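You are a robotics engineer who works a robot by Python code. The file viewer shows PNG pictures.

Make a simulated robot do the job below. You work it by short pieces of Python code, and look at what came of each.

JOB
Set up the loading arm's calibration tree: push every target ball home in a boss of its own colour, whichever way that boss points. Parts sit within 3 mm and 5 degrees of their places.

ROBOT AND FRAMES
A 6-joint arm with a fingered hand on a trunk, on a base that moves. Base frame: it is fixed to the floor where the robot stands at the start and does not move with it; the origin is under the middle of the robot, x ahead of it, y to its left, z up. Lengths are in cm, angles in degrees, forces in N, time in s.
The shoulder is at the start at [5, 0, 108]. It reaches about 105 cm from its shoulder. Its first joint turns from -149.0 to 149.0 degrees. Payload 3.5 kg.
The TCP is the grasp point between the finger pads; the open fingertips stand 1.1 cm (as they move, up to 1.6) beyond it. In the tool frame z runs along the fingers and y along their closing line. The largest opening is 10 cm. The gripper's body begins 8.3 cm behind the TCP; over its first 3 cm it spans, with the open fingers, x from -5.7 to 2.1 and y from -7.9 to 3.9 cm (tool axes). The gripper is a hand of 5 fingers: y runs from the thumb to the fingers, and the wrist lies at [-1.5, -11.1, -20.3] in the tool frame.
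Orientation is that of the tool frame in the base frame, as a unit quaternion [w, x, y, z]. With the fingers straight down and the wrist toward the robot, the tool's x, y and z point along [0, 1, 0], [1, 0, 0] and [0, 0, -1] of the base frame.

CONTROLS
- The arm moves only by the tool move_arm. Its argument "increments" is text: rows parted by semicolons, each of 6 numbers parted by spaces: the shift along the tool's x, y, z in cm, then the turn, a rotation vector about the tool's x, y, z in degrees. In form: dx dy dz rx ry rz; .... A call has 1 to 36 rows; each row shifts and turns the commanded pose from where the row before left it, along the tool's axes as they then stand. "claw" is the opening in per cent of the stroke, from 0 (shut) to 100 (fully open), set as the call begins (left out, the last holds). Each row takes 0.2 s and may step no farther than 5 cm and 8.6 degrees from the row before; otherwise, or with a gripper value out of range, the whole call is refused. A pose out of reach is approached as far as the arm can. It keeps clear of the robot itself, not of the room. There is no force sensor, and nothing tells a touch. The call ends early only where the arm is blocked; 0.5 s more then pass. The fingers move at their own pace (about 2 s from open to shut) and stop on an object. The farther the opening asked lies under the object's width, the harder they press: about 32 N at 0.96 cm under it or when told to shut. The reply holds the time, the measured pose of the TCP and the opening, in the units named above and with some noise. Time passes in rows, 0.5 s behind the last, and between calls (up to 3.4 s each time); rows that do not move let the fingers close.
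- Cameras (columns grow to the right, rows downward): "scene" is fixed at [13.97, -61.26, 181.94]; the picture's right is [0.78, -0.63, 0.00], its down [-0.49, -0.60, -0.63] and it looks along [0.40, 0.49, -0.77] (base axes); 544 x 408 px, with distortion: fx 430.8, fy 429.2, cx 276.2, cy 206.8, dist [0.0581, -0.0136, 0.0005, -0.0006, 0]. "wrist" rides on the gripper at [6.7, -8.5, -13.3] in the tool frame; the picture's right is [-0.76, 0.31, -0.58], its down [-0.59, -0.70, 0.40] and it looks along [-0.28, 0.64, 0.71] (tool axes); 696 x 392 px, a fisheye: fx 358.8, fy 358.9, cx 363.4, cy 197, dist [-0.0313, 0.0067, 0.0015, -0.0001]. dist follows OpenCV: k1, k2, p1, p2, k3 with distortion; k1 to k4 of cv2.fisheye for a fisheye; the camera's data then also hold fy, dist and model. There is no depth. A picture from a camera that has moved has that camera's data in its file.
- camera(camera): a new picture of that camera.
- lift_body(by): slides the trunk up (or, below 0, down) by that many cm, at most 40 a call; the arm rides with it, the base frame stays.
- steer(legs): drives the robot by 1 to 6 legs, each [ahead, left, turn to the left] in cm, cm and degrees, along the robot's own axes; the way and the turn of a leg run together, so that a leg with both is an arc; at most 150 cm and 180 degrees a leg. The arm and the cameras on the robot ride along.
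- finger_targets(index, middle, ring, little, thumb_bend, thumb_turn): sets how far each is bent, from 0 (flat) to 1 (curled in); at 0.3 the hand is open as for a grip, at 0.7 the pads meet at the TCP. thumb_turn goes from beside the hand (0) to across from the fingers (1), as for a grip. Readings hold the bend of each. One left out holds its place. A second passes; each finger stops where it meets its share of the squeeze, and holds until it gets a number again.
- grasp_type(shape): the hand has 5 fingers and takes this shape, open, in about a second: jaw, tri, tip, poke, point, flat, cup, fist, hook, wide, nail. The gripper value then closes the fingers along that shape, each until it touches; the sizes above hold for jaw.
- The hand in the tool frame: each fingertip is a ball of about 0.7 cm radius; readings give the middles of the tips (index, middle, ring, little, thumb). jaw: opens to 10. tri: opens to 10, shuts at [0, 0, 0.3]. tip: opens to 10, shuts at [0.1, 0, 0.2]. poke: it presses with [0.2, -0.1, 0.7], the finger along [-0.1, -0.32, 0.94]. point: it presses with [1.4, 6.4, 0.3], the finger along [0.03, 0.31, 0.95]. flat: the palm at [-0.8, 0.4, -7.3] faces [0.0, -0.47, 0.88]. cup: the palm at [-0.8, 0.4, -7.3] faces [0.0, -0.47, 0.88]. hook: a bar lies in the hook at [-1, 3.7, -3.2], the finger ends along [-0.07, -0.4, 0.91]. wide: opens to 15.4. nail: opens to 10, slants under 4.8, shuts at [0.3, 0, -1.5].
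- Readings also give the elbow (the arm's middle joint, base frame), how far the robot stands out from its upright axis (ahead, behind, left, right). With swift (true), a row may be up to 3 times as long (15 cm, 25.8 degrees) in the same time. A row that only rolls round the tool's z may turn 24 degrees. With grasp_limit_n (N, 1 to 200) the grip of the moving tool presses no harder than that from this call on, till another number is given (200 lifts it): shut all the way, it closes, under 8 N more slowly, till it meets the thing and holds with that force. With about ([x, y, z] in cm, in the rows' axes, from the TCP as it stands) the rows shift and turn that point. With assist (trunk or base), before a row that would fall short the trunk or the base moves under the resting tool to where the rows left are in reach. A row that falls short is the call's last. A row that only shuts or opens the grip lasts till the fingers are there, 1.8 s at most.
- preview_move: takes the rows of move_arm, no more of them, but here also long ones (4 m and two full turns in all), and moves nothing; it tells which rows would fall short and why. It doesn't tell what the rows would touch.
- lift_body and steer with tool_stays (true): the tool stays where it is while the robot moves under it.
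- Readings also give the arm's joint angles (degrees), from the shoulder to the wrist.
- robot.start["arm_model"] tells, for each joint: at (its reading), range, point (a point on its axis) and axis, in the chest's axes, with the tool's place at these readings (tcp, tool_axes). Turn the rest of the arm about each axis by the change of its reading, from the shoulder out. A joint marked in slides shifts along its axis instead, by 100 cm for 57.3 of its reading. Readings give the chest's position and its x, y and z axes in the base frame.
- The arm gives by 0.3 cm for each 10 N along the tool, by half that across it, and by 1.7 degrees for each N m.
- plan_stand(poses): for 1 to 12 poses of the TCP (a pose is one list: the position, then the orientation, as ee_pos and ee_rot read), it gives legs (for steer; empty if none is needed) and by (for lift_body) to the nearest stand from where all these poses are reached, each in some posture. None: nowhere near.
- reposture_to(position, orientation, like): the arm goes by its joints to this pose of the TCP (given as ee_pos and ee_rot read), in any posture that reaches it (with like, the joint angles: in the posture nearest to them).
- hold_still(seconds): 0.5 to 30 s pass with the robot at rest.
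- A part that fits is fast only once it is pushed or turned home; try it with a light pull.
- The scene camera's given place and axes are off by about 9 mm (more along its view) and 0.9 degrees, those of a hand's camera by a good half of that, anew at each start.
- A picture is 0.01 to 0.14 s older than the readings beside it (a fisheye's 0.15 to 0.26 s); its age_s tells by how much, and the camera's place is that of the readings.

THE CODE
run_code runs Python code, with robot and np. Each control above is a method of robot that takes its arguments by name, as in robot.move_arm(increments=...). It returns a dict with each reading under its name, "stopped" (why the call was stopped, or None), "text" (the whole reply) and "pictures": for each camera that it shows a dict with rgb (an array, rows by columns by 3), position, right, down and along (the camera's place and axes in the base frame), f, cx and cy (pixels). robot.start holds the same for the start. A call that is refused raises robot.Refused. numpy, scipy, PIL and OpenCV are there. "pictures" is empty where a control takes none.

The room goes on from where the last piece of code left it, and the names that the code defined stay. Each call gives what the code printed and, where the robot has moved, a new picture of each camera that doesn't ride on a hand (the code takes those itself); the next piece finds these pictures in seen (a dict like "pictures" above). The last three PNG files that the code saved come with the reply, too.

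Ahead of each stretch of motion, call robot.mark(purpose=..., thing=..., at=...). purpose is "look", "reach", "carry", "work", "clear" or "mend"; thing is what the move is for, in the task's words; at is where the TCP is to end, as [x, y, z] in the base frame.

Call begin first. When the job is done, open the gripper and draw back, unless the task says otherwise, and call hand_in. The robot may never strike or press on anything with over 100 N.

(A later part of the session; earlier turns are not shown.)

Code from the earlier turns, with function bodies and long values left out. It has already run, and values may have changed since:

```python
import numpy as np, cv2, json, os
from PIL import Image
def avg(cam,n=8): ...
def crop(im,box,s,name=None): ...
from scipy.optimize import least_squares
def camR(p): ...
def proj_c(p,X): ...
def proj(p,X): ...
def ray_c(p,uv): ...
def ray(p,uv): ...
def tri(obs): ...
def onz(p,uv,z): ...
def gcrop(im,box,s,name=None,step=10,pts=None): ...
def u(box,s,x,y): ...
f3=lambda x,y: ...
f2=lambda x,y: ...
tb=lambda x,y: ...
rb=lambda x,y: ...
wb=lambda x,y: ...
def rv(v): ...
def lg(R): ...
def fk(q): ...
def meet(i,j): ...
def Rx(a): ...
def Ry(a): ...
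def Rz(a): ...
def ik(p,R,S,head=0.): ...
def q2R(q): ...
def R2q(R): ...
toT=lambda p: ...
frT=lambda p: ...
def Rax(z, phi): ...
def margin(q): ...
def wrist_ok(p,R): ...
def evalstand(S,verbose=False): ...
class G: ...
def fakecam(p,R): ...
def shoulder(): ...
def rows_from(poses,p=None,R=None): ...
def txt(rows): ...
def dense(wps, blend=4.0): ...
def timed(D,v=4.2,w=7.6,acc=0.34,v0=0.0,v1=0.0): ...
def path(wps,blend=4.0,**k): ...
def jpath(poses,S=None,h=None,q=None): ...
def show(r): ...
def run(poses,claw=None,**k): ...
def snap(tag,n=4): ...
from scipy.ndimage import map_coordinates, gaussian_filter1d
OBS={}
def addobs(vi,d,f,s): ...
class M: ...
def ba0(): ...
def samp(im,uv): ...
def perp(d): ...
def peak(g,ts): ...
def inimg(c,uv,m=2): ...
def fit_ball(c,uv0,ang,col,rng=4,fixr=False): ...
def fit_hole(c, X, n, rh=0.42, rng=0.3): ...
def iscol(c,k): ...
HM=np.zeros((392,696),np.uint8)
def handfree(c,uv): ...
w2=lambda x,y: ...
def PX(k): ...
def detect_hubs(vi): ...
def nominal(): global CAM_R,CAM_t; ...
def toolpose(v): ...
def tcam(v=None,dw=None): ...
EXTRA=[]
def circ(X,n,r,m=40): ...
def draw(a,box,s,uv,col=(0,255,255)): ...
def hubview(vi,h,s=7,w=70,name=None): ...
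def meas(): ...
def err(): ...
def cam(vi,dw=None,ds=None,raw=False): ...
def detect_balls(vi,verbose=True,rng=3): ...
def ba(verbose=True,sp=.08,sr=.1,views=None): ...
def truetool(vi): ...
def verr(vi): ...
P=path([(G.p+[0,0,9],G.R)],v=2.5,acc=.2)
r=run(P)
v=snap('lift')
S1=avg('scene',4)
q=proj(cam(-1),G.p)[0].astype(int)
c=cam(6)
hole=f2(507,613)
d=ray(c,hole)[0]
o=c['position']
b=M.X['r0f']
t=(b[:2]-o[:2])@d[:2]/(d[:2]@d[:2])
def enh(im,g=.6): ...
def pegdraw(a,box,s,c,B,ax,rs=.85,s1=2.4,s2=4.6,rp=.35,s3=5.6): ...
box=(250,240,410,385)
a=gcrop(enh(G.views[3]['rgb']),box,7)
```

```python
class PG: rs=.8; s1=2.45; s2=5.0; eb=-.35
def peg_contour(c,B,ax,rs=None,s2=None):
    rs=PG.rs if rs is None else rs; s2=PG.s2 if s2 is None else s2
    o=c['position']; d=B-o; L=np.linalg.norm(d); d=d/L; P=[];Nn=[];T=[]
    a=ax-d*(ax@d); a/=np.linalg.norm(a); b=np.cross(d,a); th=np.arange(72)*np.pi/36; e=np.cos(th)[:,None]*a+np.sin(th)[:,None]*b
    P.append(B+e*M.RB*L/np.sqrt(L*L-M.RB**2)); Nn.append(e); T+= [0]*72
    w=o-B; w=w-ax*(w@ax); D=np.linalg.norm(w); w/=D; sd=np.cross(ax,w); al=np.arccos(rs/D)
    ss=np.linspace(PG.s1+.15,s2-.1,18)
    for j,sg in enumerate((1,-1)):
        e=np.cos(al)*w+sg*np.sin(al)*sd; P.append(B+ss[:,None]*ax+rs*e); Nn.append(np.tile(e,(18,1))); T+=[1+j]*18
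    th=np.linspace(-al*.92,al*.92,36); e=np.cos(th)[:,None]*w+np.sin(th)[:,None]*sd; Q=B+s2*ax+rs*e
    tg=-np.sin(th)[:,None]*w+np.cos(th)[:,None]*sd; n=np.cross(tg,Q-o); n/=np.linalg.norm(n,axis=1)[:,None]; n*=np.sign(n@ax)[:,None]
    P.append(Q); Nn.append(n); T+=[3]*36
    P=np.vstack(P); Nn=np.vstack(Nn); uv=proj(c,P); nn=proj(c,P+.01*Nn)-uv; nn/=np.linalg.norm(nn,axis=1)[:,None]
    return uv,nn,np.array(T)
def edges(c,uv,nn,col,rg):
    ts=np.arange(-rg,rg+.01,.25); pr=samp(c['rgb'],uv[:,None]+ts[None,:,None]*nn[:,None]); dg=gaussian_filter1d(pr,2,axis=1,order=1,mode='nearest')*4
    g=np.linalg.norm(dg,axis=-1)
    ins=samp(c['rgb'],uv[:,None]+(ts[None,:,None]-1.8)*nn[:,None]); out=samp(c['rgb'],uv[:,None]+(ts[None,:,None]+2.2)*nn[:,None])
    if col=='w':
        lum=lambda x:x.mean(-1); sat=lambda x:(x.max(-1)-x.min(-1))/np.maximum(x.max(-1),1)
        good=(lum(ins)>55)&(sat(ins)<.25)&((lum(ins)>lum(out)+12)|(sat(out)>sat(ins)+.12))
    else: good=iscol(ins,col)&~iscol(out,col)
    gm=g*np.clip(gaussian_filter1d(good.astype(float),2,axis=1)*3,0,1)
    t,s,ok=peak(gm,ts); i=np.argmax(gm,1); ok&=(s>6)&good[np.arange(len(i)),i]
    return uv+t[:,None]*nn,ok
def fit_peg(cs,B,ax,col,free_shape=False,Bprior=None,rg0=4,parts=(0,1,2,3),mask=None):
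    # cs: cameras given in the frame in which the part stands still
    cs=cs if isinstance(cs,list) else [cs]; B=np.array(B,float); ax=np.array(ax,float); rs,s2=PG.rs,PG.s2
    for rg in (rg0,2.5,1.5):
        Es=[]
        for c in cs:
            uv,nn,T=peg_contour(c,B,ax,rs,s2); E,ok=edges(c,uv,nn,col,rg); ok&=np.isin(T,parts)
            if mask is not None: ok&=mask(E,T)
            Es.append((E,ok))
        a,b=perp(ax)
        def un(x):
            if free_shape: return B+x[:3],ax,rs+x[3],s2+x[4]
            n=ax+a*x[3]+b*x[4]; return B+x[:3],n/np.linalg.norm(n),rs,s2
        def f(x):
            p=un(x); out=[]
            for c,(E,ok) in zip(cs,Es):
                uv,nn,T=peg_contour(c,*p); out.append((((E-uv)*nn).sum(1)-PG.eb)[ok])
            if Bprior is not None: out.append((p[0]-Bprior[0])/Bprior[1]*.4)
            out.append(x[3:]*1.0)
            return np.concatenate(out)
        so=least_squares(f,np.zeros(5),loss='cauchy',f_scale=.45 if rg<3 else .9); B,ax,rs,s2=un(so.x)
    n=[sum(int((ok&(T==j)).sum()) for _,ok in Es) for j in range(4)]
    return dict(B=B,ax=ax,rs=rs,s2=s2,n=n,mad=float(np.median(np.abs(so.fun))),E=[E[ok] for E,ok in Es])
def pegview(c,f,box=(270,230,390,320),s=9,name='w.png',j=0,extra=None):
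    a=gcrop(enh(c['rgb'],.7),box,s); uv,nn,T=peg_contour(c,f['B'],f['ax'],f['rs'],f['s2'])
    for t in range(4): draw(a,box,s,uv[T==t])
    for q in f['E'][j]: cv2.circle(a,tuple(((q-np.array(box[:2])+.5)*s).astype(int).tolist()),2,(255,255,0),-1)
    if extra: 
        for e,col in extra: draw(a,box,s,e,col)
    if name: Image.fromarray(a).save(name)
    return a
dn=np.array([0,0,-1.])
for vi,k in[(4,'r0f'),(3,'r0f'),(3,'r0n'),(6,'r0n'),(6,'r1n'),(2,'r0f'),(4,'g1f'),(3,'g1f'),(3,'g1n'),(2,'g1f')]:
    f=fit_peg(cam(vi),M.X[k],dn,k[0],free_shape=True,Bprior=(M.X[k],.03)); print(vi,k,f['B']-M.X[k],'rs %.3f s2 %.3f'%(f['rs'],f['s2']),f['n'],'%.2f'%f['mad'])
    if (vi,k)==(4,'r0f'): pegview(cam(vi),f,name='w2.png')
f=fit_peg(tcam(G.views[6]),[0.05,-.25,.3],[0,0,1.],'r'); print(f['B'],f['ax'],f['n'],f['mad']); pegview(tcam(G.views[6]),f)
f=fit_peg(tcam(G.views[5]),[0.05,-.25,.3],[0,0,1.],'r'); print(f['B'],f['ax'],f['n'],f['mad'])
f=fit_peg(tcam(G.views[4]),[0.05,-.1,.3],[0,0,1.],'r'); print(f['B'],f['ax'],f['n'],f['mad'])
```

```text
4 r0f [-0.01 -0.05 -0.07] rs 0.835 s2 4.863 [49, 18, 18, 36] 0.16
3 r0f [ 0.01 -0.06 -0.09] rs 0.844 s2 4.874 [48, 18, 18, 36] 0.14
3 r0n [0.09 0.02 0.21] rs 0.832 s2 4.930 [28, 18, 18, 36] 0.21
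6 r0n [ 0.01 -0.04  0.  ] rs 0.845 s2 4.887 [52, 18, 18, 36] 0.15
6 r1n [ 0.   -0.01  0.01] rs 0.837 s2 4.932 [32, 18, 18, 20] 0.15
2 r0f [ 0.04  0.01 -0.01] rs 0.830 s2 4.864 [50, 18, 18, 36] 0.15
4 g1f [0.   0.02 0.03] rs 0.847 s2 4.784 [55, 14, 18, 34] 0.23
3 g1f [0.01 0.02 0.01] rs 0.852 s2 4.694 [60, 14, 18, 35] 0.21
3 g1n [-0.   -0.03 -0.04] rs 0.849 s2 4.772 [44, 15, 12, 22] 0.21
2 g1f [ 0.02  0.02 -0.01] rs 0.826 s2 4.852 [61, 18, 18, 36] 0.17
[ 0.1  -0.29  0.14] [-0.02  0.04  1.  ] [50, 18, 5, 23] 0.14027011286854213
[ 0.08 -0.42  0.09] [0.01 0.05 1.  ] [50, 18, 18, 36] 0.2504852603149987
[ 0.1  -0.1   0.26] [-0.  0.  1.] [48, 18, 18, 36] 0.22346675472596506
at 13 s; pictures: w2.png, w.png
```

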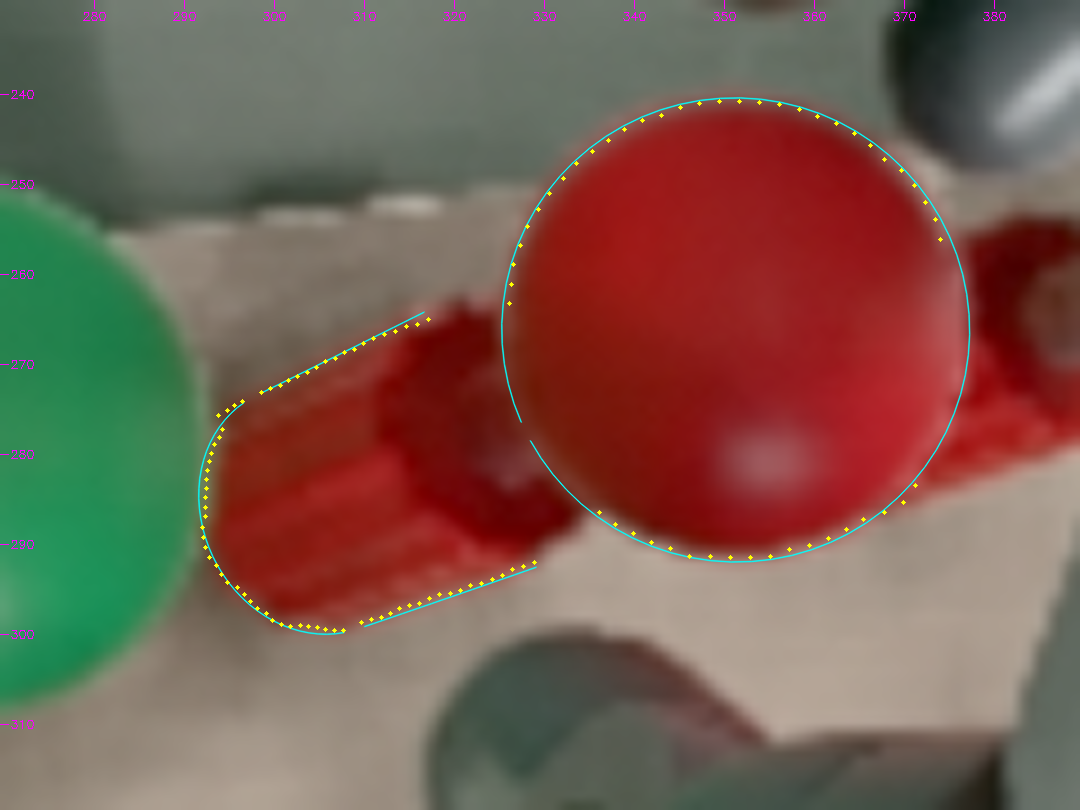

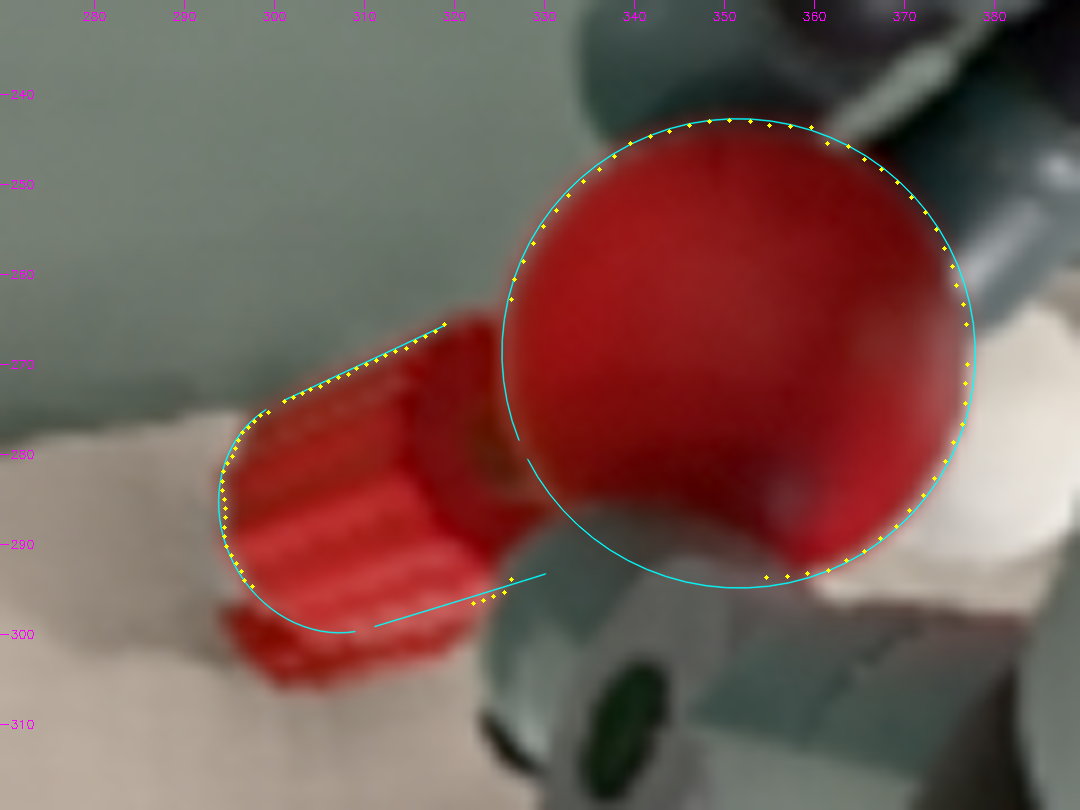

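```python
PG.rs=.84; PG.s2=4.88
f=fit_peg(tcam(G.views[6]),[0.1,-.29,.2],[-.02,.04,1.],'r'); G.B,G.ax=f['B'],f['ax']; print(G.B,G.ax)
def insR(k,phi):
    R=Rax(-M.N[k],phi); a=np.cross(G.ax,[0,0,1.]); s=np.linalg.norm(a)
    return R@rv(a/s*np.arcsin(s)) if s>1e-9 else R
def insP(k,R,g):  # tool position for a gap g between sleeve and boss
    return PX(k)+M.N[k]*g-R@(G.B+G.ax*PG.s2)
k='Ar1'; R=insR(k,20)
P=path([(G.p+[3,0,13],G.R),(insP(k,R,9)+[-5,0,0],R),(insP(k,R,9),R),(insP(k,R,6),R)],blend=4)
print(len(P)); J=jpath(P); print(np.c_[np.array([p[0] for p in P]),J])
r=run(P)
v=snap('Ar1_6'); vi=len(G.views)-1; hubview(vi,'A',s=6,w=95,name='w.png')
```

```text
[ 0.09 -0.28  0.15] [-0.02  0.03  1.  ]
13
[[ 57.86  10.54  89.21 -23.14  91.75   0.     1.2  -36.95 -87.64  83.75]
 [ 58.31  10.54  91.15 -22.94  93.93   0.     1.5  -36.9  -89.26  82.28]
 [ 59.04  10.54  94.3  -22.62  97.38   0.     2.06 -36.89 -91.83  79.96]
 [ 59.94  10.54  98.12 -22.24 101.36   0.     2.88 -36.98 -94.77  77.24]
 [ 61.74  10.64 101.58 -21.48 104.6    0.     4.12 -36.71 -96.03  73.48]
 [ 64.75  10.88 104.05 -20.24 106.47   0.     5.73 -35.57 -94.73  68.49]
 [ 68.06  11.16 106.15 -18.92 107.76   0.     7.43 -33.93 -92.75  63.32]
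 [ 71.36  11.43 108.25 -17.65 108.91   0.     9.19 -32.03 -90.87  58.26]
 [ 74.68  11.71 110.33 -16.44 109.9    0.    11.   -29.9  -89.11  53.33]
 [ 78.33  11.89 111.72 -15.33 110.12   0.    12.98 -28.23 -87.52  49.97]
 [ 81.47  11.93 111.32 -14.58 109.03   0.    14.51 -27.65 -85.93  49.26]
 [ 82.37  11.9  109.82 -14.38 107.71   0.    14.7  -27.63 -84.67  49.71]
 [ 82.37  11.89 109.07 -14.37 107.15   0.    14.57 -27.65 -84.17  49.96]]
t 16.0 stop None pos [ 82.32  11.96 108.88] err(tool) [ 0.02 -0.07  0.19] rot [ 0.04 -0.22  0.16] gap 1.54 q [-14.3, 107.1, 0.0, 14.5, -27.7, -84.4, 50.2] chest [0.06, 0.13, 107.91]
at 16 s; pictures: scene, w.png
```

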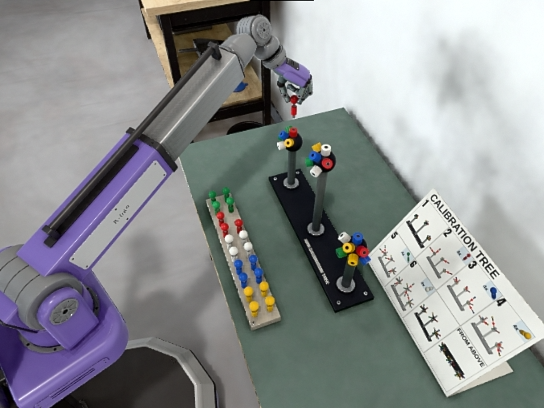

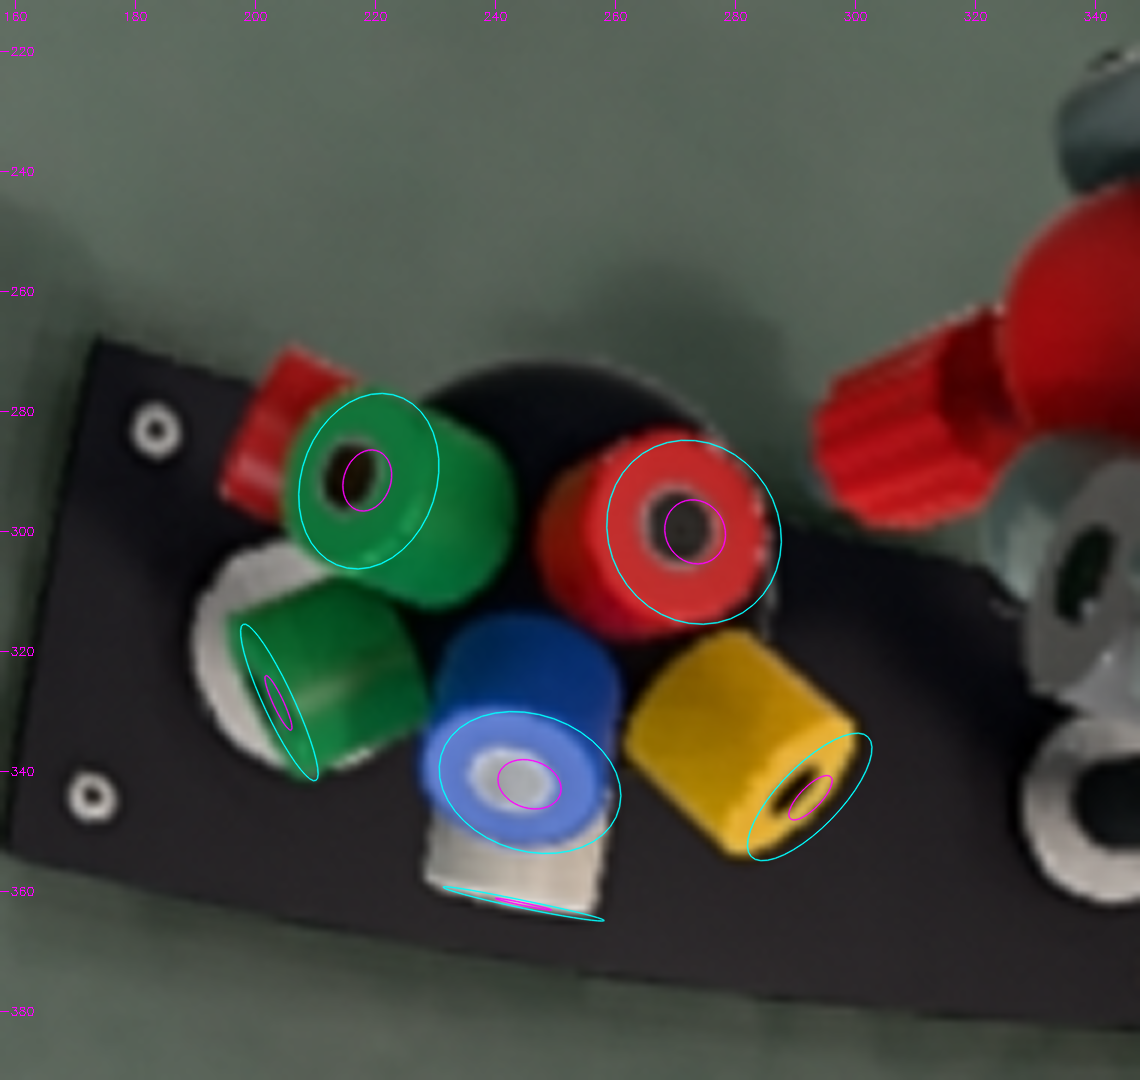

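```python
M.rbo=1.2; M.placed={}
def hit_sph(o,D,C,r):
    b=D@(C-o); d2=(C-o)@(C-o)-b*b; return np.where((d2<r*r)&(b>0),b-np.sqrt(np.maximum(r*r-d2,0)),np.inf)
def hit_cyl(o,D,A,ax,L,r):
    w=o-A; da=D@ax; wa=w@ax; Dp=D-da[:,None]*ax; wp=w-wa*ax; a=(Dp*Dp).sum(1)+1e-12; b=Dp@wp; c=wp@wp-r*r; disc=b*b-a*c; sq=np.sqrt(np.maximum(disc,0))
    t0=(-b-sq)/a; t1=(-b+sq)/a; da=np.where(np.abs(da)<1e-9,1e-9,da); u0=(0-wa)/da; u1=(L-wa)/da
    lo=np.maximum(t0,np.minimum(u0,u1)); hi=np.minimum(t1,np.maximum(u0,u1)); return np.where((disc>0)&(lo<hi)&(lo>0),lo,np.inf)
def occl(c,vi,P,skip=None,grow=.12,held=None):
    o=c['position']; D=P-o; L=np.linalg.norm(D,axis=1); D=D/L[:,None]; t=np.full(len(P),np.inf)
    for h in 'ABC':
        if skip!=h: t=np.minimum(t,hit_sph(o,D,M.H[h],3.0+grow))
        t=np.minimum(t,hit_cyl(o,D,M.H[h]-[0,0,30],np.array([0,0,1.]),27.3,1.2+grow))
    for k,n in M.N.items():
        if k!=skip: t=np.minimum(t,hit_cyl(o,D,M.H[k[0]]+n*2.6,n,M.rb-2.6+grow,M.rbo+grow))
        if k in M.placed and vi>=M.placed[k]:
            t=np.minimum(t,hit_cyl(o,D,PX(k),n,4,.85+grow))
            if skip!='P'+k: t=np.minimum(t,hit_sph(o,D,PX(k)+n*5,1.25+grow))
    if held is not None:
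        B,ax=held; t=np.minimum(t,hit_cyl(o,D,B,ax,5.1,.85+grow)); t=np.minimum(t,hit_sph(o,D,B,1.25+grow))
    uv=proj(c,P); ok=inimg(c,uv,3)&(t>L-.05)
    if c['model']=='fisheye':
        q=np.clip(np.round(uv).astype(int),0,[695,391]); ok&=HM[q[:,1],q[:,0]]==0
    return ~ok
def boss_contour(c,X,n):
    o=c['position']; w=o-X; up=w@n; w=w-n*up; D=np.linalg.norm(w); w/=D; sd=np.cross(n,w); r=M.rbo; al=np.arccos(min(r/D,1)); P=[];Nn=[];T=[]
    th=np.arange(48)*np.pi/24-np.pi; e=np.cos(th)[:,None]*w+np.sin(th)[:,None]*sd; Q=X+r*e; tg=-np.sin(th)[:,None]*w+np.cos(th)[:,None]*sd
    nn=np.cross(tg,Q-o); nn/=np.linalg.norm(nn,axis=1)[:,None]; near=np.abs(th)<al
    if up>0: nn*=np.sign((nn*e).sum(1))[:,None]; P.append(Q);Nn.append(nn);T+=list(np.where(near,1,0))
    else: nn*=np.sign(nn@n)[:,None]; P.append(Q[near]);Nn.append(nn[near]);T+=[0]*near.sum()
    if D>r*3:
        for sg in(1,-1):
            e=np.cos(al)*w+sg*np.sin(al)*sd; P.append(X-np.linspace(.2,1.6,8)[:,None]*n+r*e); Nn.append(np.tile(e,(8,1))); T+=[0]*8
    P=np.vstack(P);Nn=np.vstack(Nn); uv=proj(c,P); m=proj(c,P+.01*Nn)-uv; m/=np.linalg.norm(m,axis=1)[:,None]
    return P,uv,m,np.array(T)
def bcol(k): return k[1]
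def edges2(c,uv,nn,col,rg,T):
    E,ok=edges(c,uv,nn,col,rg)
    ts=np.arange(-rg,rg+.01,.25); pr=samp(c['rgb'],uv[:,None]+ts[None,:,None]*nn[:,None]); g=np.linalg.norm(gaussian_filter1d(pr,2,axis=1,order=1,mode='nearest')*4,axis=-1)
    t,s,ok2=peak(g,ts); i=T==1; E[i]=(uv+t[:,None]*nn)[i]; ok[i]=(ok2&(s>8))[i]
    return E,ok
def fit_boss(c,vi,k,held=None,rg0=2.5):
    P,uv,nn,T=boss_contour(c,PX(k),M.N[k]); vis=~occl(c,vi,P,skip=k,held=held)
    if vis.sum()<16: return None
    uv,nn,T=uv[vis],nn[vis],T[vis]; x=np.zeros(3)
    for rg in(rg0,1.5):
        E,ok=edges2(c,uv+x[:2],nn,bcol(k),rg,T)
        if ok.sum()<16: return None
        d=((E-uv)*nn).sum(1)[ok]; A=np.c_[nn,(T==0)*1.][ok]
        so=least_squares(lambda x:np.r_[A@x-d,(x[2]-PG.eb)*2],x,loss='cauchy',f_scale=.4); x=so.x
    inl=np.abs(so.fun[:-1])<.6; Ai=np.vstack([A[inl],[0,0,2]]); Cv=np.linalg.inv(Ai.T@Ai+1e-9*np.eye(3))[:2,:2]
    return dict(uv=proj(c,PX(k))[0]+x[:2],off=x[:2],eb=x[2],n=int(inl.sum()),sd=np.sqrt(np.linalg.eigvalsh(Cv).max()),E=E[ok])
def heldw(vi):
    h=G.views[vi].get('held')
    if h is None: return None
    p,R=truetool(vi); return p+R@h[0],R@h[1]
def fit_screw(c,X):
    # bright head with a dark socket
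    g=np.arange(-.35,.351,.035); gg=np.stack(np.meshgrid(g,g),-1).reshape(-1,2); Cs=X+np.c_[gg,np.zeros(len(gg))]; e=circ(np.zeros(3),np.array([0,0,1.]),1,13)[:12]
    I=lambda P:samp(c['rgb'],proj(c,P.reshape(-1,3))).mean(-1).reshape(P.shape[:-1])
    sc=I(Cs[:,None]+e*.38).mean(1)-I(Cs[:,None]+e*.75).mean(1)*.5-I(Cs[:,None]+e*.08).mean(1)*.5; i=np.argmax(sc)
    if sc[i]<25 or np.abs(gg[i]).max()>.32: return None
    w=np.maximum(sc-.85*sc[i],0); return proj(c,(Cs*w[:,None]).sum(0)/w.sum())[0]
def detect_tree(vi,verbose=True,rg0=2.5,hrng=.2):
    c=cam(vi); held=heldw(vi); out=[]
    for k,n in M.N.items():
        X=PX(k); uv=proj(c,X)[0]; d=X-c['position']; L=np.linalg.norm(d); d/=L
        if not inimg(c,uv,-5) or d@c['along']<.3 or L>62: continue
        fb=fit_boss(c,vi,k,held,rg0); fh=None
        if -d@n>.35 and not occl(c,vi,circ(X+n*.02,n,.5,9),skip=k,held=held,grow=.05).any() and not(k in M.placed and vi>=M.placed[k]):
            fh=fit_hole(c,X,n,rng=hrng)
            if fh and not(.29<fh['r']<.46 and fh['rms']<.022 and fh['n']>=40): fh=None
        okb=fb is not None and fb['sd']<.55 and fb['n']>=18
        if fh:
            OBS[(vi,k)]=(fh['uv'],.2); out.append('%s h(%.1f,%.1f)'%(k,*(fh['uv']-uv))+(' b-h(%.1f,%.1f) eb%.1f'%(*(fb['uv']-fh['uv']),fb['eb']) if okb else ''))
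        elif okb:
            OBS[(vi,k)]=(fb['uv'],max(.35,1.2*fb['sd'])); out.append('%s b(%.1f,%.1f) n%d'%(k,*fb['off'],fb['n']))
    for k in 'ABC':
        d=M.H[k]-c['position']; L=np.linalg.norm(d); d/=L; uv0=proj(c,M.H[k])[0]
        if not inimg(c,uv0,-10) or d@c['along']<.3 or L>62: continue
        P=circ(M.H[k],d,3*L/np.sqrt(L*L-9),91)[:90]; vis=~occl(c,vi,P,skip=k,held=held); uv=proj(c,P[vis]) if vis.sum()>20 else None
        if uv is None: continue
        nn=uv-uv0; nn/=np.linalg.norm(nn,axis=1)[:,None]; E,ok=edges(c,uv,nn,'k',rg0)
        if ok.sum()<20: continue
        A=np.c_[nn,np.ones(len(nn))][ok]; dd=((E-uv)*nn).sum(1)[ok]; so=least_squares(lambda x:np.r_[A@x-dd,(x[2]+.3)*2],np.zeros(3),loss='cauchy',f_scale=.4)
        Ai=np.vstack([A[np.abs(so.fun[:-1])<.6],[0,0,2]]); sd=np.sqrt(np.linalg.eigvalsh(np.linalg.inv(Ai.T@Ai+1e-9*np.eye(3))[:2,:2]).max())
        if sd<.7: OBS[(vi,k)]=(uv0+so.x[:2],max(.4,1.2*sd)); out.append('%s s(%.1f,%.1f,%.1f)'%(k,*so.x))
    for k in('s1','s2','s3','s4'):
        d=M.X[k]-c['position']; L=np.linalg.norm(d)
        if L<60 and -d[2]/L>.35 and d@c['along']>0 and not occl(c,vi,circ(M.X[k],np.array([0,0,1.]),.8,7),held=held).any():
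            q=fit_screw(c,M.X[k])
            if q is not None: OBS[(vi,k)]=(q,.4); out.append('%s(%.1f,%.1f)'%(k,*(q-proj(c,M.X[k])[0])))
    if verbose: print(vi,' | '.join(out))
for i in (5,6,7): G.views[i]['held']=(G.B,G.ax)
M.dv[7]=np.array([.17,.05,0,0,0,0])
for vi in range(8): detect_tree(vi)
ba()
for vi in range(8): detect_tree(vi,False)
ba(); print(*verr(7))
hubview(7,'A',s=6,w=95,name='w.png')
S1=avg('scene',6); q=proj(cam(-1),G.p)[0].astype(int); gcrop(S1['rgb'],(q[0]-20,q[1]-10,q[0]+20,q[1]+45),16,'s.png')
```

```text
0 
1 Ar1 h(-0.0,0.0) b-h(0.1,0.4) eb-0.2 | Ab h(0.0,-0.0) b-h(-0.3,-0.2) eb0.0 | Ay b(-0.8,-0.4) n56 | Aw h(-0.1,-0.0) b-h(0.0,-0.7) eb0.0 | Ag1 h(-0.0,-0.0) b-h(0.5,0.8) eb0.0 | Ag2 h(-0.0,0.0) b-h(0.8,-0.7) eb0.2 | Bb b(-0.0,0.5) n32 | Bg h(0.0,-0.1) b-h(-0.2,-0.2) eb-0.5 | By h(-0.0,-0.0) b-h(-0.2,0.1) eb0.1 | Ar2 b(-1.2,-0.0) n45 | B s(-0.2,-0.2,-0.3) | s1(0.3,-0.0) | s2(0.3,0.1)
2 Aw h(0.0,0.0) b-h(0.0,-0.9) eb-0.0 | Ag2 b(0.3,-0.7) n24 | Bw2 b(-0.5,-1.4) n20 | Bg h(-0.0,0.1) b-h(0.1,-0.8) eb-0.1 | Cw h(-0.1,0.1) b-h(-0.2,-0.1) eb0.0 | Cb1 b(0.4,0.8) n48 | Cy1 b(-0.0,-0.1) n43 | Cg b(0.3,-0.2) n29 | C s(0.0,0.1,-0.2) | s1(0.2,-0.3) | s2(0.3,-0.1)
3 Cw h(0.0,-0.3) b-h(-0.1,-0.0) eb-0.0 | Cy1 b(-0.0,0.1) n53 | Cg h(-0.0,0.5) b-h(0.3,-0.5) eb-0.4 | C s(0.1,0.0,-0.2) | s1(0.1,-0.3)
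4 Cw b(0.1,-0.4) n31 | Cy1 b(0.0,-0.0) n49 | Cg h(0.2,0.4) b-h(0.3,-0.2) eb-0.4 | s1(0.0,0.1)
5 Cw b(0.3,0.1) n31 | Cy1 b(0.3,0.3) n51 | Cg h(0.4,0.6) b-h(0.1,-0.3) eb-0.4 | s1(0.1,-0.6)
6 Cw h(0.2,0.1) b-h(-0.2,0.0) eb0.1 | Cb1 b(0.5,0.5) n52 | Cy1 b(0.3,-0.6) n42 | Cg h(0.3,0.7) b-h(-0.3,-1.0) eb-0.2 | C s(0.6,0.2,0.0) | s1(0.2,-0.5) | s2(0.3,-0.3)
7 Ar1 h(-0.3,0.1) b-h(-0.2,0.1) eb0.1 | Ab b(-0.4,0.7) n47 | Ay h(-0.6,-0.3) b-h(-0.7,-0.7) eb0.4 | Aw b(-0.5,-0.2) n32 | Ag1 h(-0.9,0.2) b-h(1.1,0.6) eb0.3 | Ag2 b(0.4,0.1) n47 | Ar2 b(-1.2,0.5) n30 | A s(-2.1,0.5,0.3) | s1(-0.4,-0.1) | s2(-0.2,-0.0)
chi 0.42 n 434 dw [ 0.15  0.03 -0.12 -0.08  0.66 -0.32] [0.07 0.07 0.17 0.11 0.11 0.14] rb 4.838 +- 0.028 RB 1.244 eb -0.41
large 1 [(7, 'Ag2', [-1.1, 0.3])]
A [82.23 12.1  93.24] [ 1.58 20.57 93.24] [0.08 0.14 0.17]
B [ 75.37  -7.65 104.28] [  1.35  -0.34 104.28] [0.1  0.17 0.17]
C [ 68.43 -27.42  93.2 ] [  1.04 -21.29  93.2 ] [0.12 0.18 0.17]
Ab 41.9 -20.2 (0.5) | Ag1 38.2 -90.3 (0.5) | Ag2 0.3 -55.5 (0.6) | Ar1 89.8 37.4 (0.6) | Ar2 -11.6 -105.0 (1.3) | Aw -4.9 -0.7 (0.8) | Ay 35.1 43.8 (1.0) | Bb 41.0 0.6 (1.9) | Bg -15.6 -29.2 (1.2) | Br 35.3 73.6 (2.5) | Bw1 89.2 34.4 (3.2) | Bw2 -11.9 30.4 (2.2) | By 34.6 -74.0 (1.2) | Cb1 89.8 46.6 (1.8) | Cb2 -9.3 102.7 (13.4) | Cg -4.7 -0.5 (1.2) | Cr 38.9 89.1 (2.7) | Cw 35.7 -45.0 (0.6) | Cy1 42.5 19.1 (1.7) | Cy2 1.7 54.2 (3.5)
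chi 0.43 n 436 dw [ 0.15  0.02 -0.1  -0.11  0.66 -0.33] [0.07 0.07 0.17 0.11 0.11 0.14] rb 4.824 +- 0.028 RB 1.244 eb -0.41
large 1 [(7, 'Ag2', [-1.1, 0.2])]
A [82.23 12.12 93.22] [ 1.58 20.59 93.22] [0.08 0.14 0.17]
B [ 75.36  -7.67 104.24] [  1.34  -0.36 104.24] [0.1  0.17 0.17]
C [ 68.42 -27.41  93.18] [  1.03 -21.29  93.18] [0.12 0.18 0.17]
Ab 42.1 -19.7 (0.5) | Ag1 38.5 -90.3 (0.5) | Ag2 0.5 -55.2 (0.6) | Ar1 89.4 79.9 (0.6) | Ar2 -11.8 -105.1 (1.3) | Aw -5.1 -0.2 (0.9) | Ay 35.5 43.9 (1.0) | Bb 41.0 0.0 (1.9) | Bg -15.5 -29.4 (1.2) | Br 35.5 73.7 (2.5) | Bw1 89.6 11.2 (3.2) | Bw2 -12.7 29.9 (2.1) | By 34.8 -74.4 (1.2) | Cb1 89.6 48.7 (1.8) | Cb2 -11.0 103.6 (15.6) | Cg -4.7 -0.3 (1.2) | Cr 38.8 89.1 (2.7) | Cw 35.8 -45.0 (0.6) | Cy1 42.6 18.9 (1.7) | Cy2 1.4 54.3 (3.5)
[-0.03 -0.05  0.05] [-0.05  0.03 -0.01]
at 16 s; pictures: w.png, s.png
```

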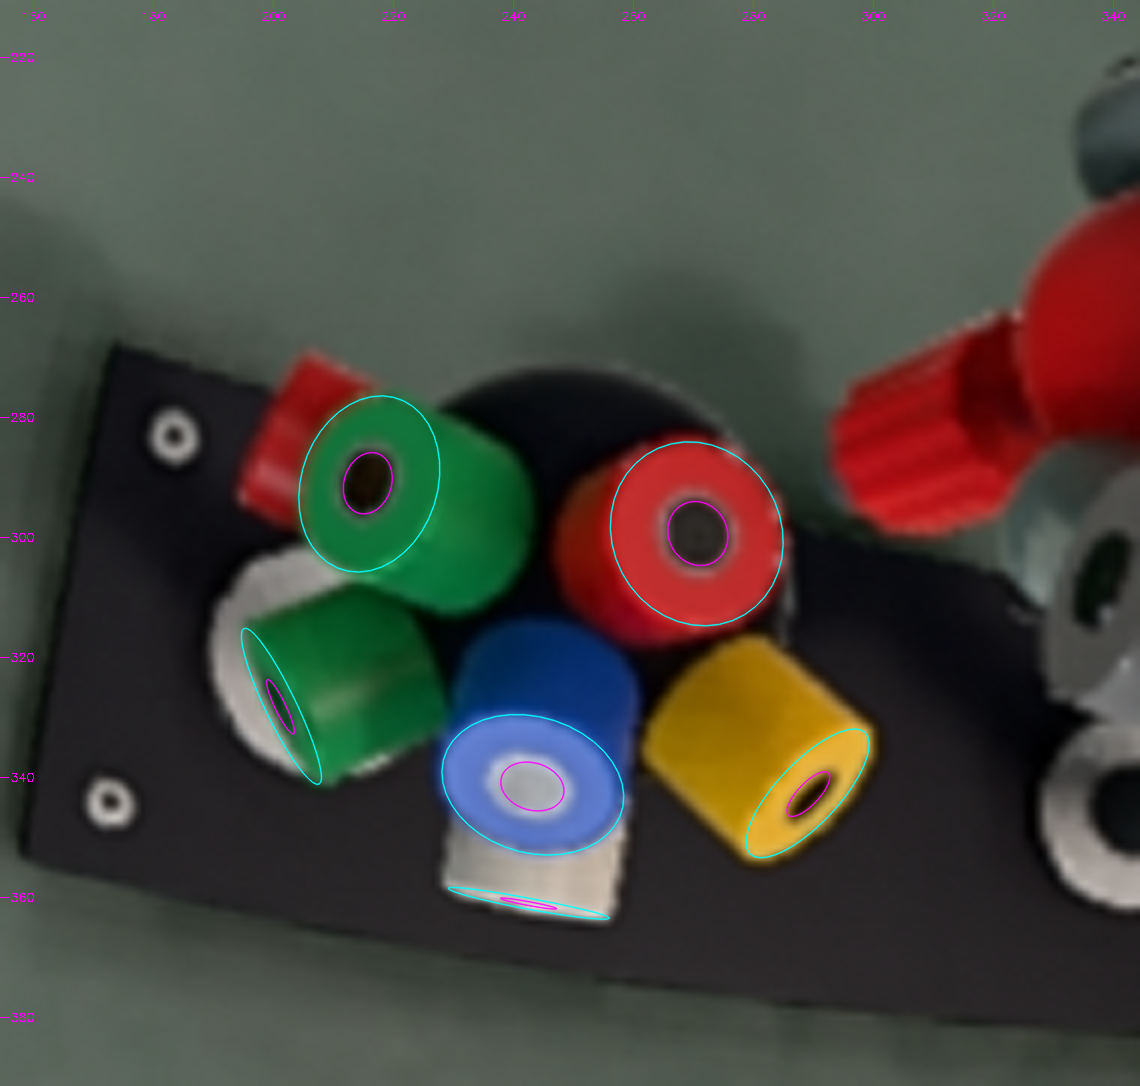

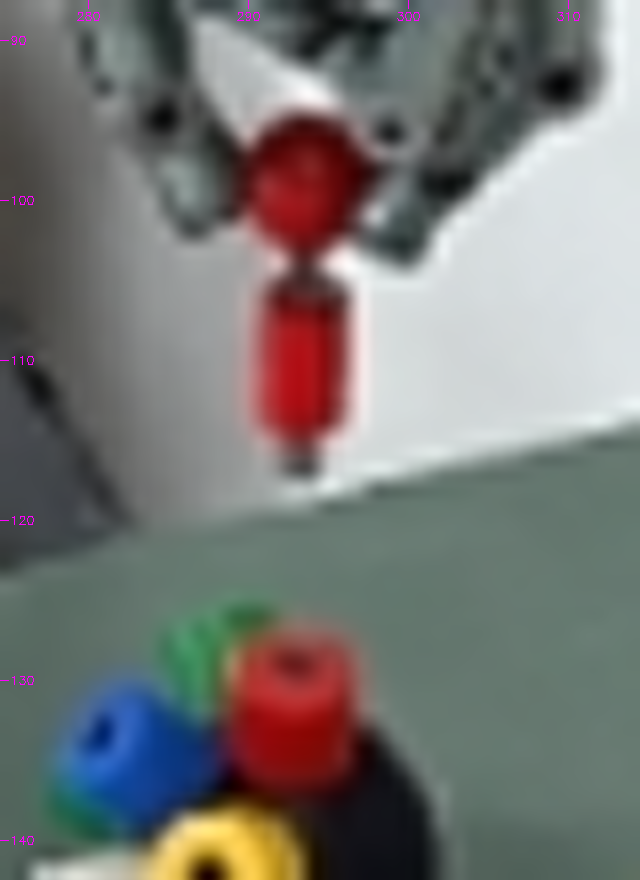

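```python
def symprior(x,X,N,ix,bn,o3):
    H=X[[ix['A'],ix['C']]]; y=H[0]-H[1]; y[2]=0; y/=np.linalg.norm(y); n=dict(zip(bn,N)); out=[]
    for a,b in[('Ab','Cy1'),('Ag1','Cr'),('Ag2','Cy2'),('Aw','Cg'),('Ay','Cw'),('Ar2','Cb2'),('By','Br'),('Bg','Bw2'),('Bb','Bb')]:
        out.append((n[a]-2*(n[a]@y)*y-n[b])/np.radians(.8))
    for a in('Ar1','Bw1','Cb1'): out.append(n[a][:2]/np.radians(.5))
    return np.concatenate(out)
EXTRA[:]=[symprior]; ba()
def inhand(vi,col,name=None,parts=(0,1,2,3),rg0=3,k=None):
    tc=tcam(G.views[vi]); f=fit_peg(tc,G.B,G.ax,col,rg0=rg0,parts=parts)
    print('inhand B',f['B'],'tilt',np.degrees(f['ax'][:2]),'end',f['B']+f['ax']*PG.s2,f['n'],'%.2f'%f['mad'])
    if name:
        ex=None
        if k: ex=[(proj(cam(vi),circ(PX(k),M.N[k],r_)),(255,0,255)) for r_ in(.4,1.2)]
        pegview(tc,f,box=(250,225,395,325),s=8,name=name,extra=ex)
    return f
def rel(vi,k,B=None,ax=None):
    B=G.B if B is None else B; ax=G.ax if ax is None else ax
    p,R=truetool(vi); n=M.N[k]; e=p+R@(B+ax*PG.s2)-PX(k); tip=e+R@ax*1.0; lat=R.T@(tip-n*(tip@n)); an=R.T@(R@ax+n)
    print('gap %.2f'%(e@n),'pin off (tool xy)',lat[:2],'tilt',np.degrees(an[:2])); return e@n,lat,an
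def cmd_for(vi,pt,Rt):
    # command that should bring the true tool to (pt,Rt), given the error seen in view vi
    p,R=truetool(vi); v=G.views[vi]; return pt-(p-v['pc']),v['Rc']@R.T@Rt
def alignR(k,R):
    a=np.cross(R@G.ax,-M.N[k]); s=np.linalg.norm(a); return rv(a/s*np.arcsin(s))@R if s>1e-9 else R
f=inhand(7,'r'); G.B,G.ax=f['B'],f['ax']; rel(7,'Ar1')
Rt=alignR(k,truetool(7)[1]); P=path([cmd_for(7,insP(k,Rt,2.9),Rt)],v=1.5)
robot.mark(purpose='carry',thing='red target ball',at=insP(k,Rt,0).round(1).tolist())
r=run(P)
v=snap('Ar1_3'); vi=len(G.views)-1; v['held']=(G.B,G.ax); M.dv[vi]=M.dv[vi-1].copy(); detect_tree(vi,rg0=3.5); ba(False); detect_tree(vi); ba(False); print(*verr(vi))
f=inhand(vi,'r','w.png',k=k); rel(vi,k); rel(vi,k,f['B'],f['ax'])
```

```text
chi 0.42 n 469 dw [ 0.16  0.01 -0.1  -0.12  0.66 -0.35] [0.07 0.07 0.17 0.11 0.11 0.13] rb 4.835 +- 0.021 RB 1.244 eb -0.41
large 1 [(2, 'Bw2', [-1.6, 1.7])]
A [82.23 12.11 93.2 ] [ 1.58 20.57 93.2 ] [0.08 0.14 0.16]
B [ 75.34  -7.7  104.21] [  1.34  -0.39 104.21] [0.1  0.16 0.16]
C [ 68.43 -27.44  93.17] [  1.04 -21.31  93.17] [0.12 0.17 0.17]
Ab 42.2 -19.9 (0.4) | Ag1 38.4 -90.3 (0.5) | Ag2 0.6 -55.3 (0.6) | Ar1 89.6 76.0 (0.4) | Ar2 -11.6 -105.0 (1.3) | Aw -4.7 -0.5 (0.6) | Ay 35.8 43.6 (0.7) | Bb 41.2 -0.7 (0.9) | Bg -15.0 -30.0 (1.0) | Br 35.2 73.3 (1.3) | Bw1 90.0 -23.5 (0.7) | Bw2 -14.2 28.9 (1.3) | By 35.0 -74.7 (0.9) | Cb1 89.8 24.8 (0.6) | Cb2 -11.6 103.5 (1.7) | Cg -4.6 -0.7 (0.7) | Cr 38.5 88.8 (1.1) | Cw 35.8 -45.1 (0.5) | Cy1 42.6 18.4 (0.8) | Cy2 0.7 53.9 (1.2)
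inhand B [ 0.12 -0.2   0.22] tilt [-0.96  1.06] end [ 0.04 -0.11  5.1 ] [51, 18, 13, 36] 0.20
gap 5.94 pin off (tool xy) [ 0.07 -0.08] tilt [-1.29 -0.37]
t 17.3 stop None pos [ 82.29  11.82 105.84] err(tool) [ 0.08 -0.05  0.19] rot [ 0.07 -0.28 -0.08] gap 1.53 q [-14.0, 104.8, 0.0, 13.7, -27.4, -80.9, 51.4] chest [0.07, 0.13, 107.91]
8 Ar1 h(1.1,-0.0) b-h(-0.2,0.3) eb0.0 | Ab b(1.6,0.1) n50 | Ay h(1.7,0.0) b-h(-0.8,-0.7) eb0.2 | Aw b(1.3,-0.5) n31 | Ag1 h(1.5,-0.0) b-h(1.0,0.7) eb-0.0 | Ag2 b(1.9,-0.5) n49 | Ar2 b(1.9,0.6) n30 | s1(1.3,0.0) | s2(1.0,0.3)
chi 0.43 n 487 dw [ 0.16  0.01 -0.11 -0.14  0.65 -0.34] [0.06 0.06 0.16 0.1  0.1  0.12] rb 4.826 +- 0.019 RB 1.245 eb -0.42
large 1 [(2, 'Bw2', [-1.7, 1.7])]
8 Ar1 b(-0.5,0.3) n42 | Ab b(0.0,0.1) n50 | Ay b(-0.6,-0.6) n49 | Aw b(-0.1,-0.3) n31 | Ag1 h(-0.0,-0.0) b-h(1.1,0.8) eb0.1 | Ag2 b(0.2,-0.3) n50 | Ar2 b(0.2,0.3) n30 | s1(0.1,-0.0) | s2(-0.1,0.1)
chi 0.43 n 487 dw [ 0.16 -0.   -0.1  -0.16  0.65 -0.35] [0.06 0.06 0.16 0.1  0.1  0.12] rb 4.820 +- 0.019 RB 1.245 eb -0.42
large 1 [(2, 'Bw2', [-1.7, 1.6])]
[-0.03  0.05  0.08] [ 0.04  0.   -0.01]
inhand B [ 0.12 -0.24  0.23] tilt [-1.49  1.87] end [-0.01 -0.08  5.1 ] [52, 18, 12, 17] 0.24
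gap 2.92 pin off (tool xy) [0.04 0.07] tilt [0.14 0.15]
gap 2.92 pin off (tool xy) [-0.02  0.11] tilt [-0.39  0.96]
at 17 s; pictures: scene, w.png
```

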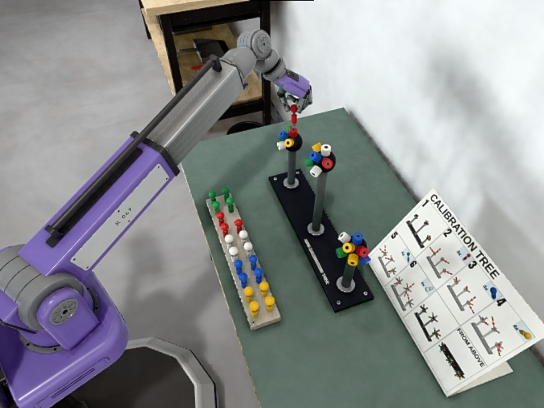

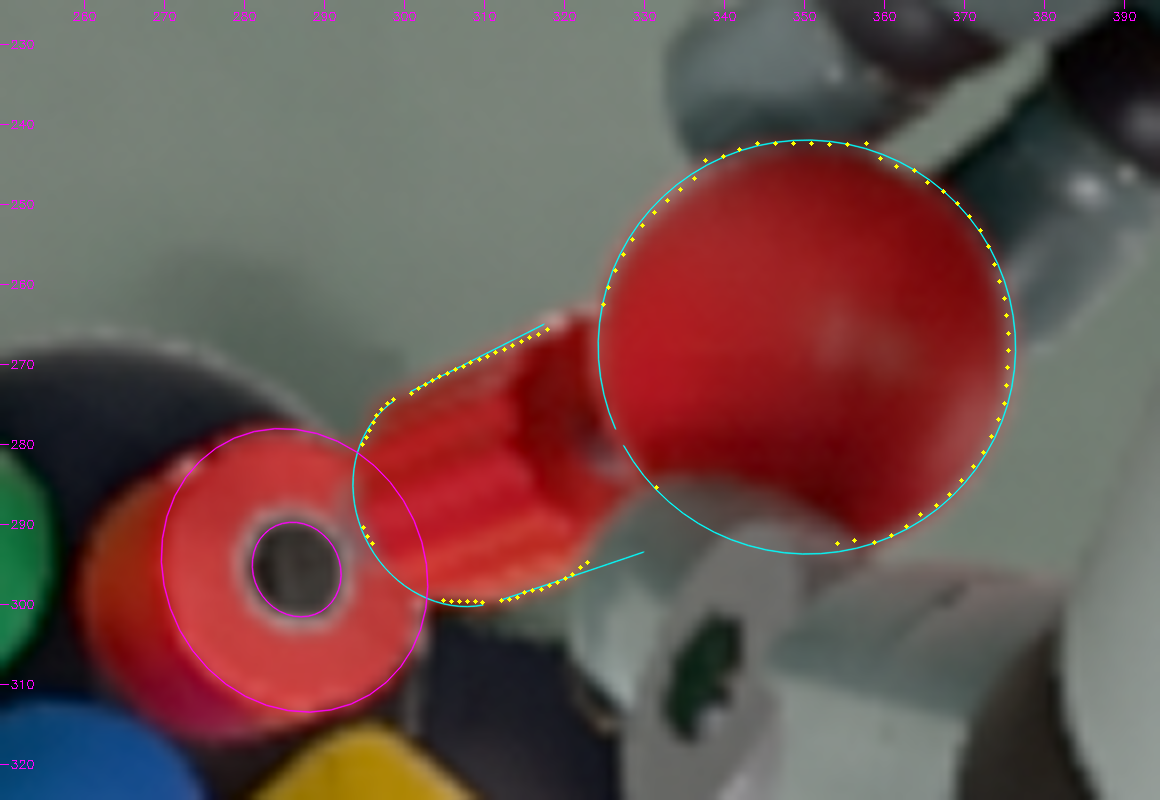

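```python
f=inhand(7,'r'); G.B,G.ax=f['B'],f['ax']
Rt=truetool(8)[1]; 
def tipP(k,R,g):  # tool position that puts the pin on the boss axis with sleeve gap g
    return PX(k)+M.N[k]*(g-.7)-R@(G.B+G.ax*(PG.s2+.7))
a=cmd_for(8,tipP(k,Rt,1.5),Rt); b_=cmd_for(8,tipP(k,Rt,.45),Rt)
P=path([a,b_],blend=.3,v=.8,acc=.5); print([(G.R.T@(p[0]-G.p)).round(2).tolist() for p in P])
robot.mark(purpose='work',thing='red target ball',at=insP(k,Rt,0).round(1).tolist())
r=run(P); print(r['fingertips'])
def look(tag,k,col,name='w.png',rg0=3.5,parts=(0,1,2,3),vb=False):
    v=snap(tag); vi=len(G.views)-1; v['held']=(G.B,G.ax); M.dv[vi]=M.dv[vi-1].copy(); detect_tree(vi,vb,rg0=rg0); ba(False); detect_tree(vi,vb); ba(False); print('view',vi,'verr',*verr(vi))
    f=inhand(vi,col,name,k=k,parts=parts); rel(vi,k); rel(vi,k,f['B'],f['ax']); return vi,f
vi,f=look('Ar1_.5',k,'r')
```

```text
inhand B [ 0.12 -0.19  0.23] tilt [-0.96  1.02] end [ 0.04 -0.11  5.11] [51, 18, 13, 36] 0.20
[[-0.01, -0.01, 0.15], [-0.03, -0.02, 0.58], [-0.06, -0.04, 1.23], [-0.08, -0.04, 1.88], [-0.09, -0.03, 2.32], [-0.1, -0.03, 2.47]]
t 18.8 stop None pos [ 82.26  11.79 103.47] err(tool) [0.07 0.02 0.09] rot [ 0.07 -0.28 -0.08] gap 1.57 q [-14.0, 103.0, 0.0, 13.4, -27.5, -79.3, 52.3] chest [0.07, 0.13, 107.91]
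[[0.92, 1.25, 0.47], [-0.95, 1.24, 0.33], [-2.33, -1.95, -5.6], [-3.18, -1.81, -6.33], [0.06, -1.96, 0.29]]
chi 0.44 n 505 dw [ 0.16 -0.   -0.1  -0.18  0.63 -0.38] [0.06 0.06 0.16 0.1  0.1  0.11] rb 4.812 +- 0.018 RB 1.245 eb -0.42
large 1 [(2, 'Bw2', [-1.8, 1.6])]
chi 0.44 n 505 dw [ 0.16 -0.   -0.1  -0.18  0.63 -0.38] [0.06 0.06 0.16 0.1  0.1  0.11] rb 4.813 +- 0.018 RB 1.245 eb -0.42
large 1 [(2, 'Bw2', [-1.8, 1.6])]
view 9 verr [ 0.   -0.01  0.09] [-0.01  0.02  0.01]
inhand B [ 0.1  -0.21  0.27] tilt [ 1.34 -1.92] end [ 0.21 -0.37  5.14] [52, 11, 9, 0] 0.20
gap 0.49 pin off (tool xy) [-0.07  0.05] tilt [0.33 0.02]
gap 0.46 pin off (tool xy) [ 0.14 -0.27] tilt [ 2.62 -2.92]
at 19 s; pictures: scene, w.png
```

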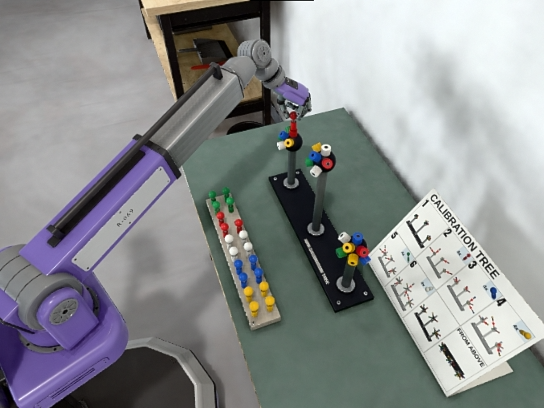

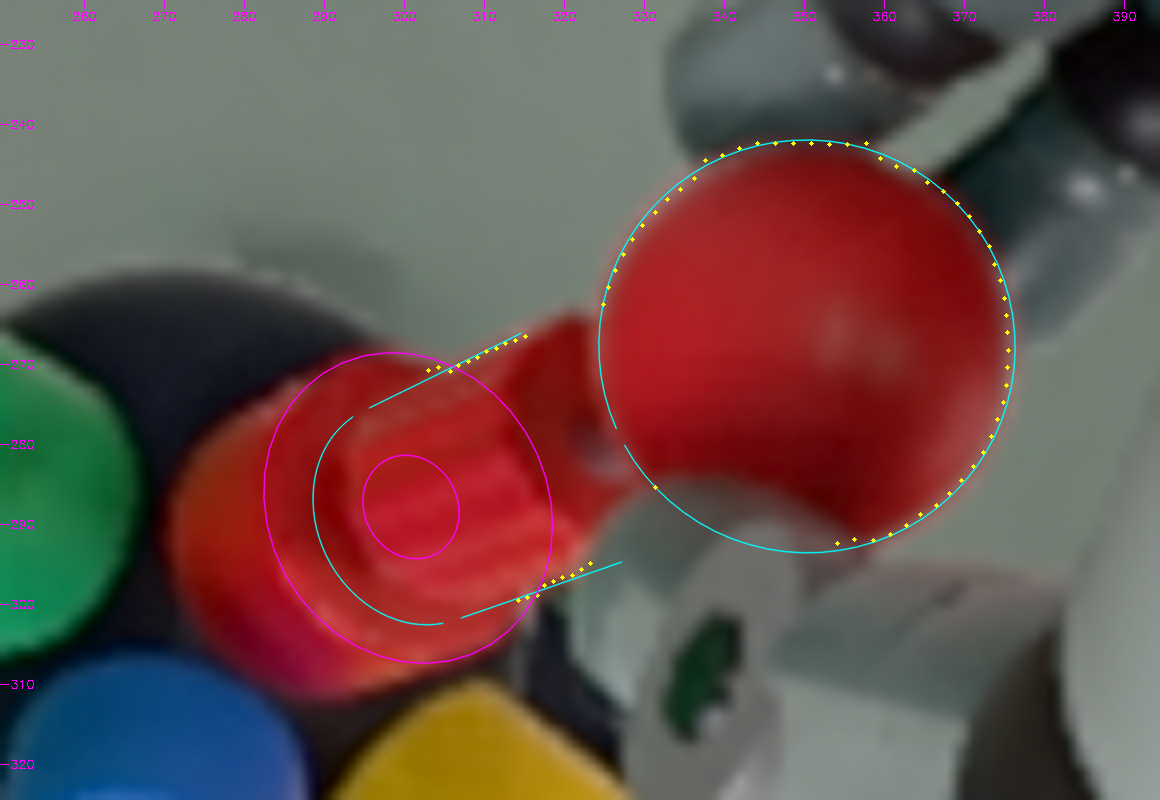

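```python
n=M.N[k]; P=[(G.p-n*d,G.R) for d in(.25,.55,.8,.9)]
r=run(P); print(r['fingertips'])
vi,f=look('Ar1_push',k,'r',parts=(0,))
gcrop(enh(G.views[vi]['rgb'],.7),(250,225,395,325),8,'w2.png')
S1=avg('scene',6); q=proj(cam(-1),G.p)[0].astype(int); gcrop(S1['rgb'],(q[0]-20,q[1]-10,q[0]+20,q[1]+35),16,'s.png')
```

```text
t 20.0 stop None pos [ 82.14  11.78 102.96] err(tool) [-0.01 -0.08 -0.3 ] rot [-0.34 -0.22 -0.09] gap 1.5 q [-14.0, 102.5, 0.0, 13.3, -27.6, -78.7, 52.6] chest [0.12, 0.09, 107.97]
[[0.99, 1.36, 0.39], [-0.86, 1.29, 0.28], [-2.33, -1.95, -5.6], [-3.18, -1.81, -6.33], [-0.01, -1.86, 0.15]]
chi 0.44 n 523 dw [ 0.16 -0.01 -0.08 -0.19  0.64 -0.36] [0.06 0.06 0.16 0.1  0.1  0.11] rb 4.812 +- 0.018 RB 1.245 eb -0.42
large 1 [(2, 'Bw2', [-1.8, 1.6])]
chi 0.44 n 523 dw [ 0.16 -0.01 -0.08 -0.19  0.64 -0.36] [0.06 0.06 0.16 0.1  0.1  0.11] rb 4.813 +- 0.018 RB 1.245 eb -0.42
large 1 [(2, 'Bw2', [-1.8, 1.6])]
view 10 verr [0.02 0.05 0.01] [ 0.03 -0.05  0.  ]
inhand B [-54.74  70.25 115.55] tilt [-23.98  25.42] end [-56.78  72.42 119.42] [0, 0, 0, 0] 0.00
gap -0.06 pin off (tool xy) [-0.    0.04] tilt [0.49 0.1 ]
gap -116.92 pin off (tool xy) [-54.28  71.12] tilt [-22.53  24.51]
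at 20 s; pictures: scene, w.png, w2.png, s.png
```

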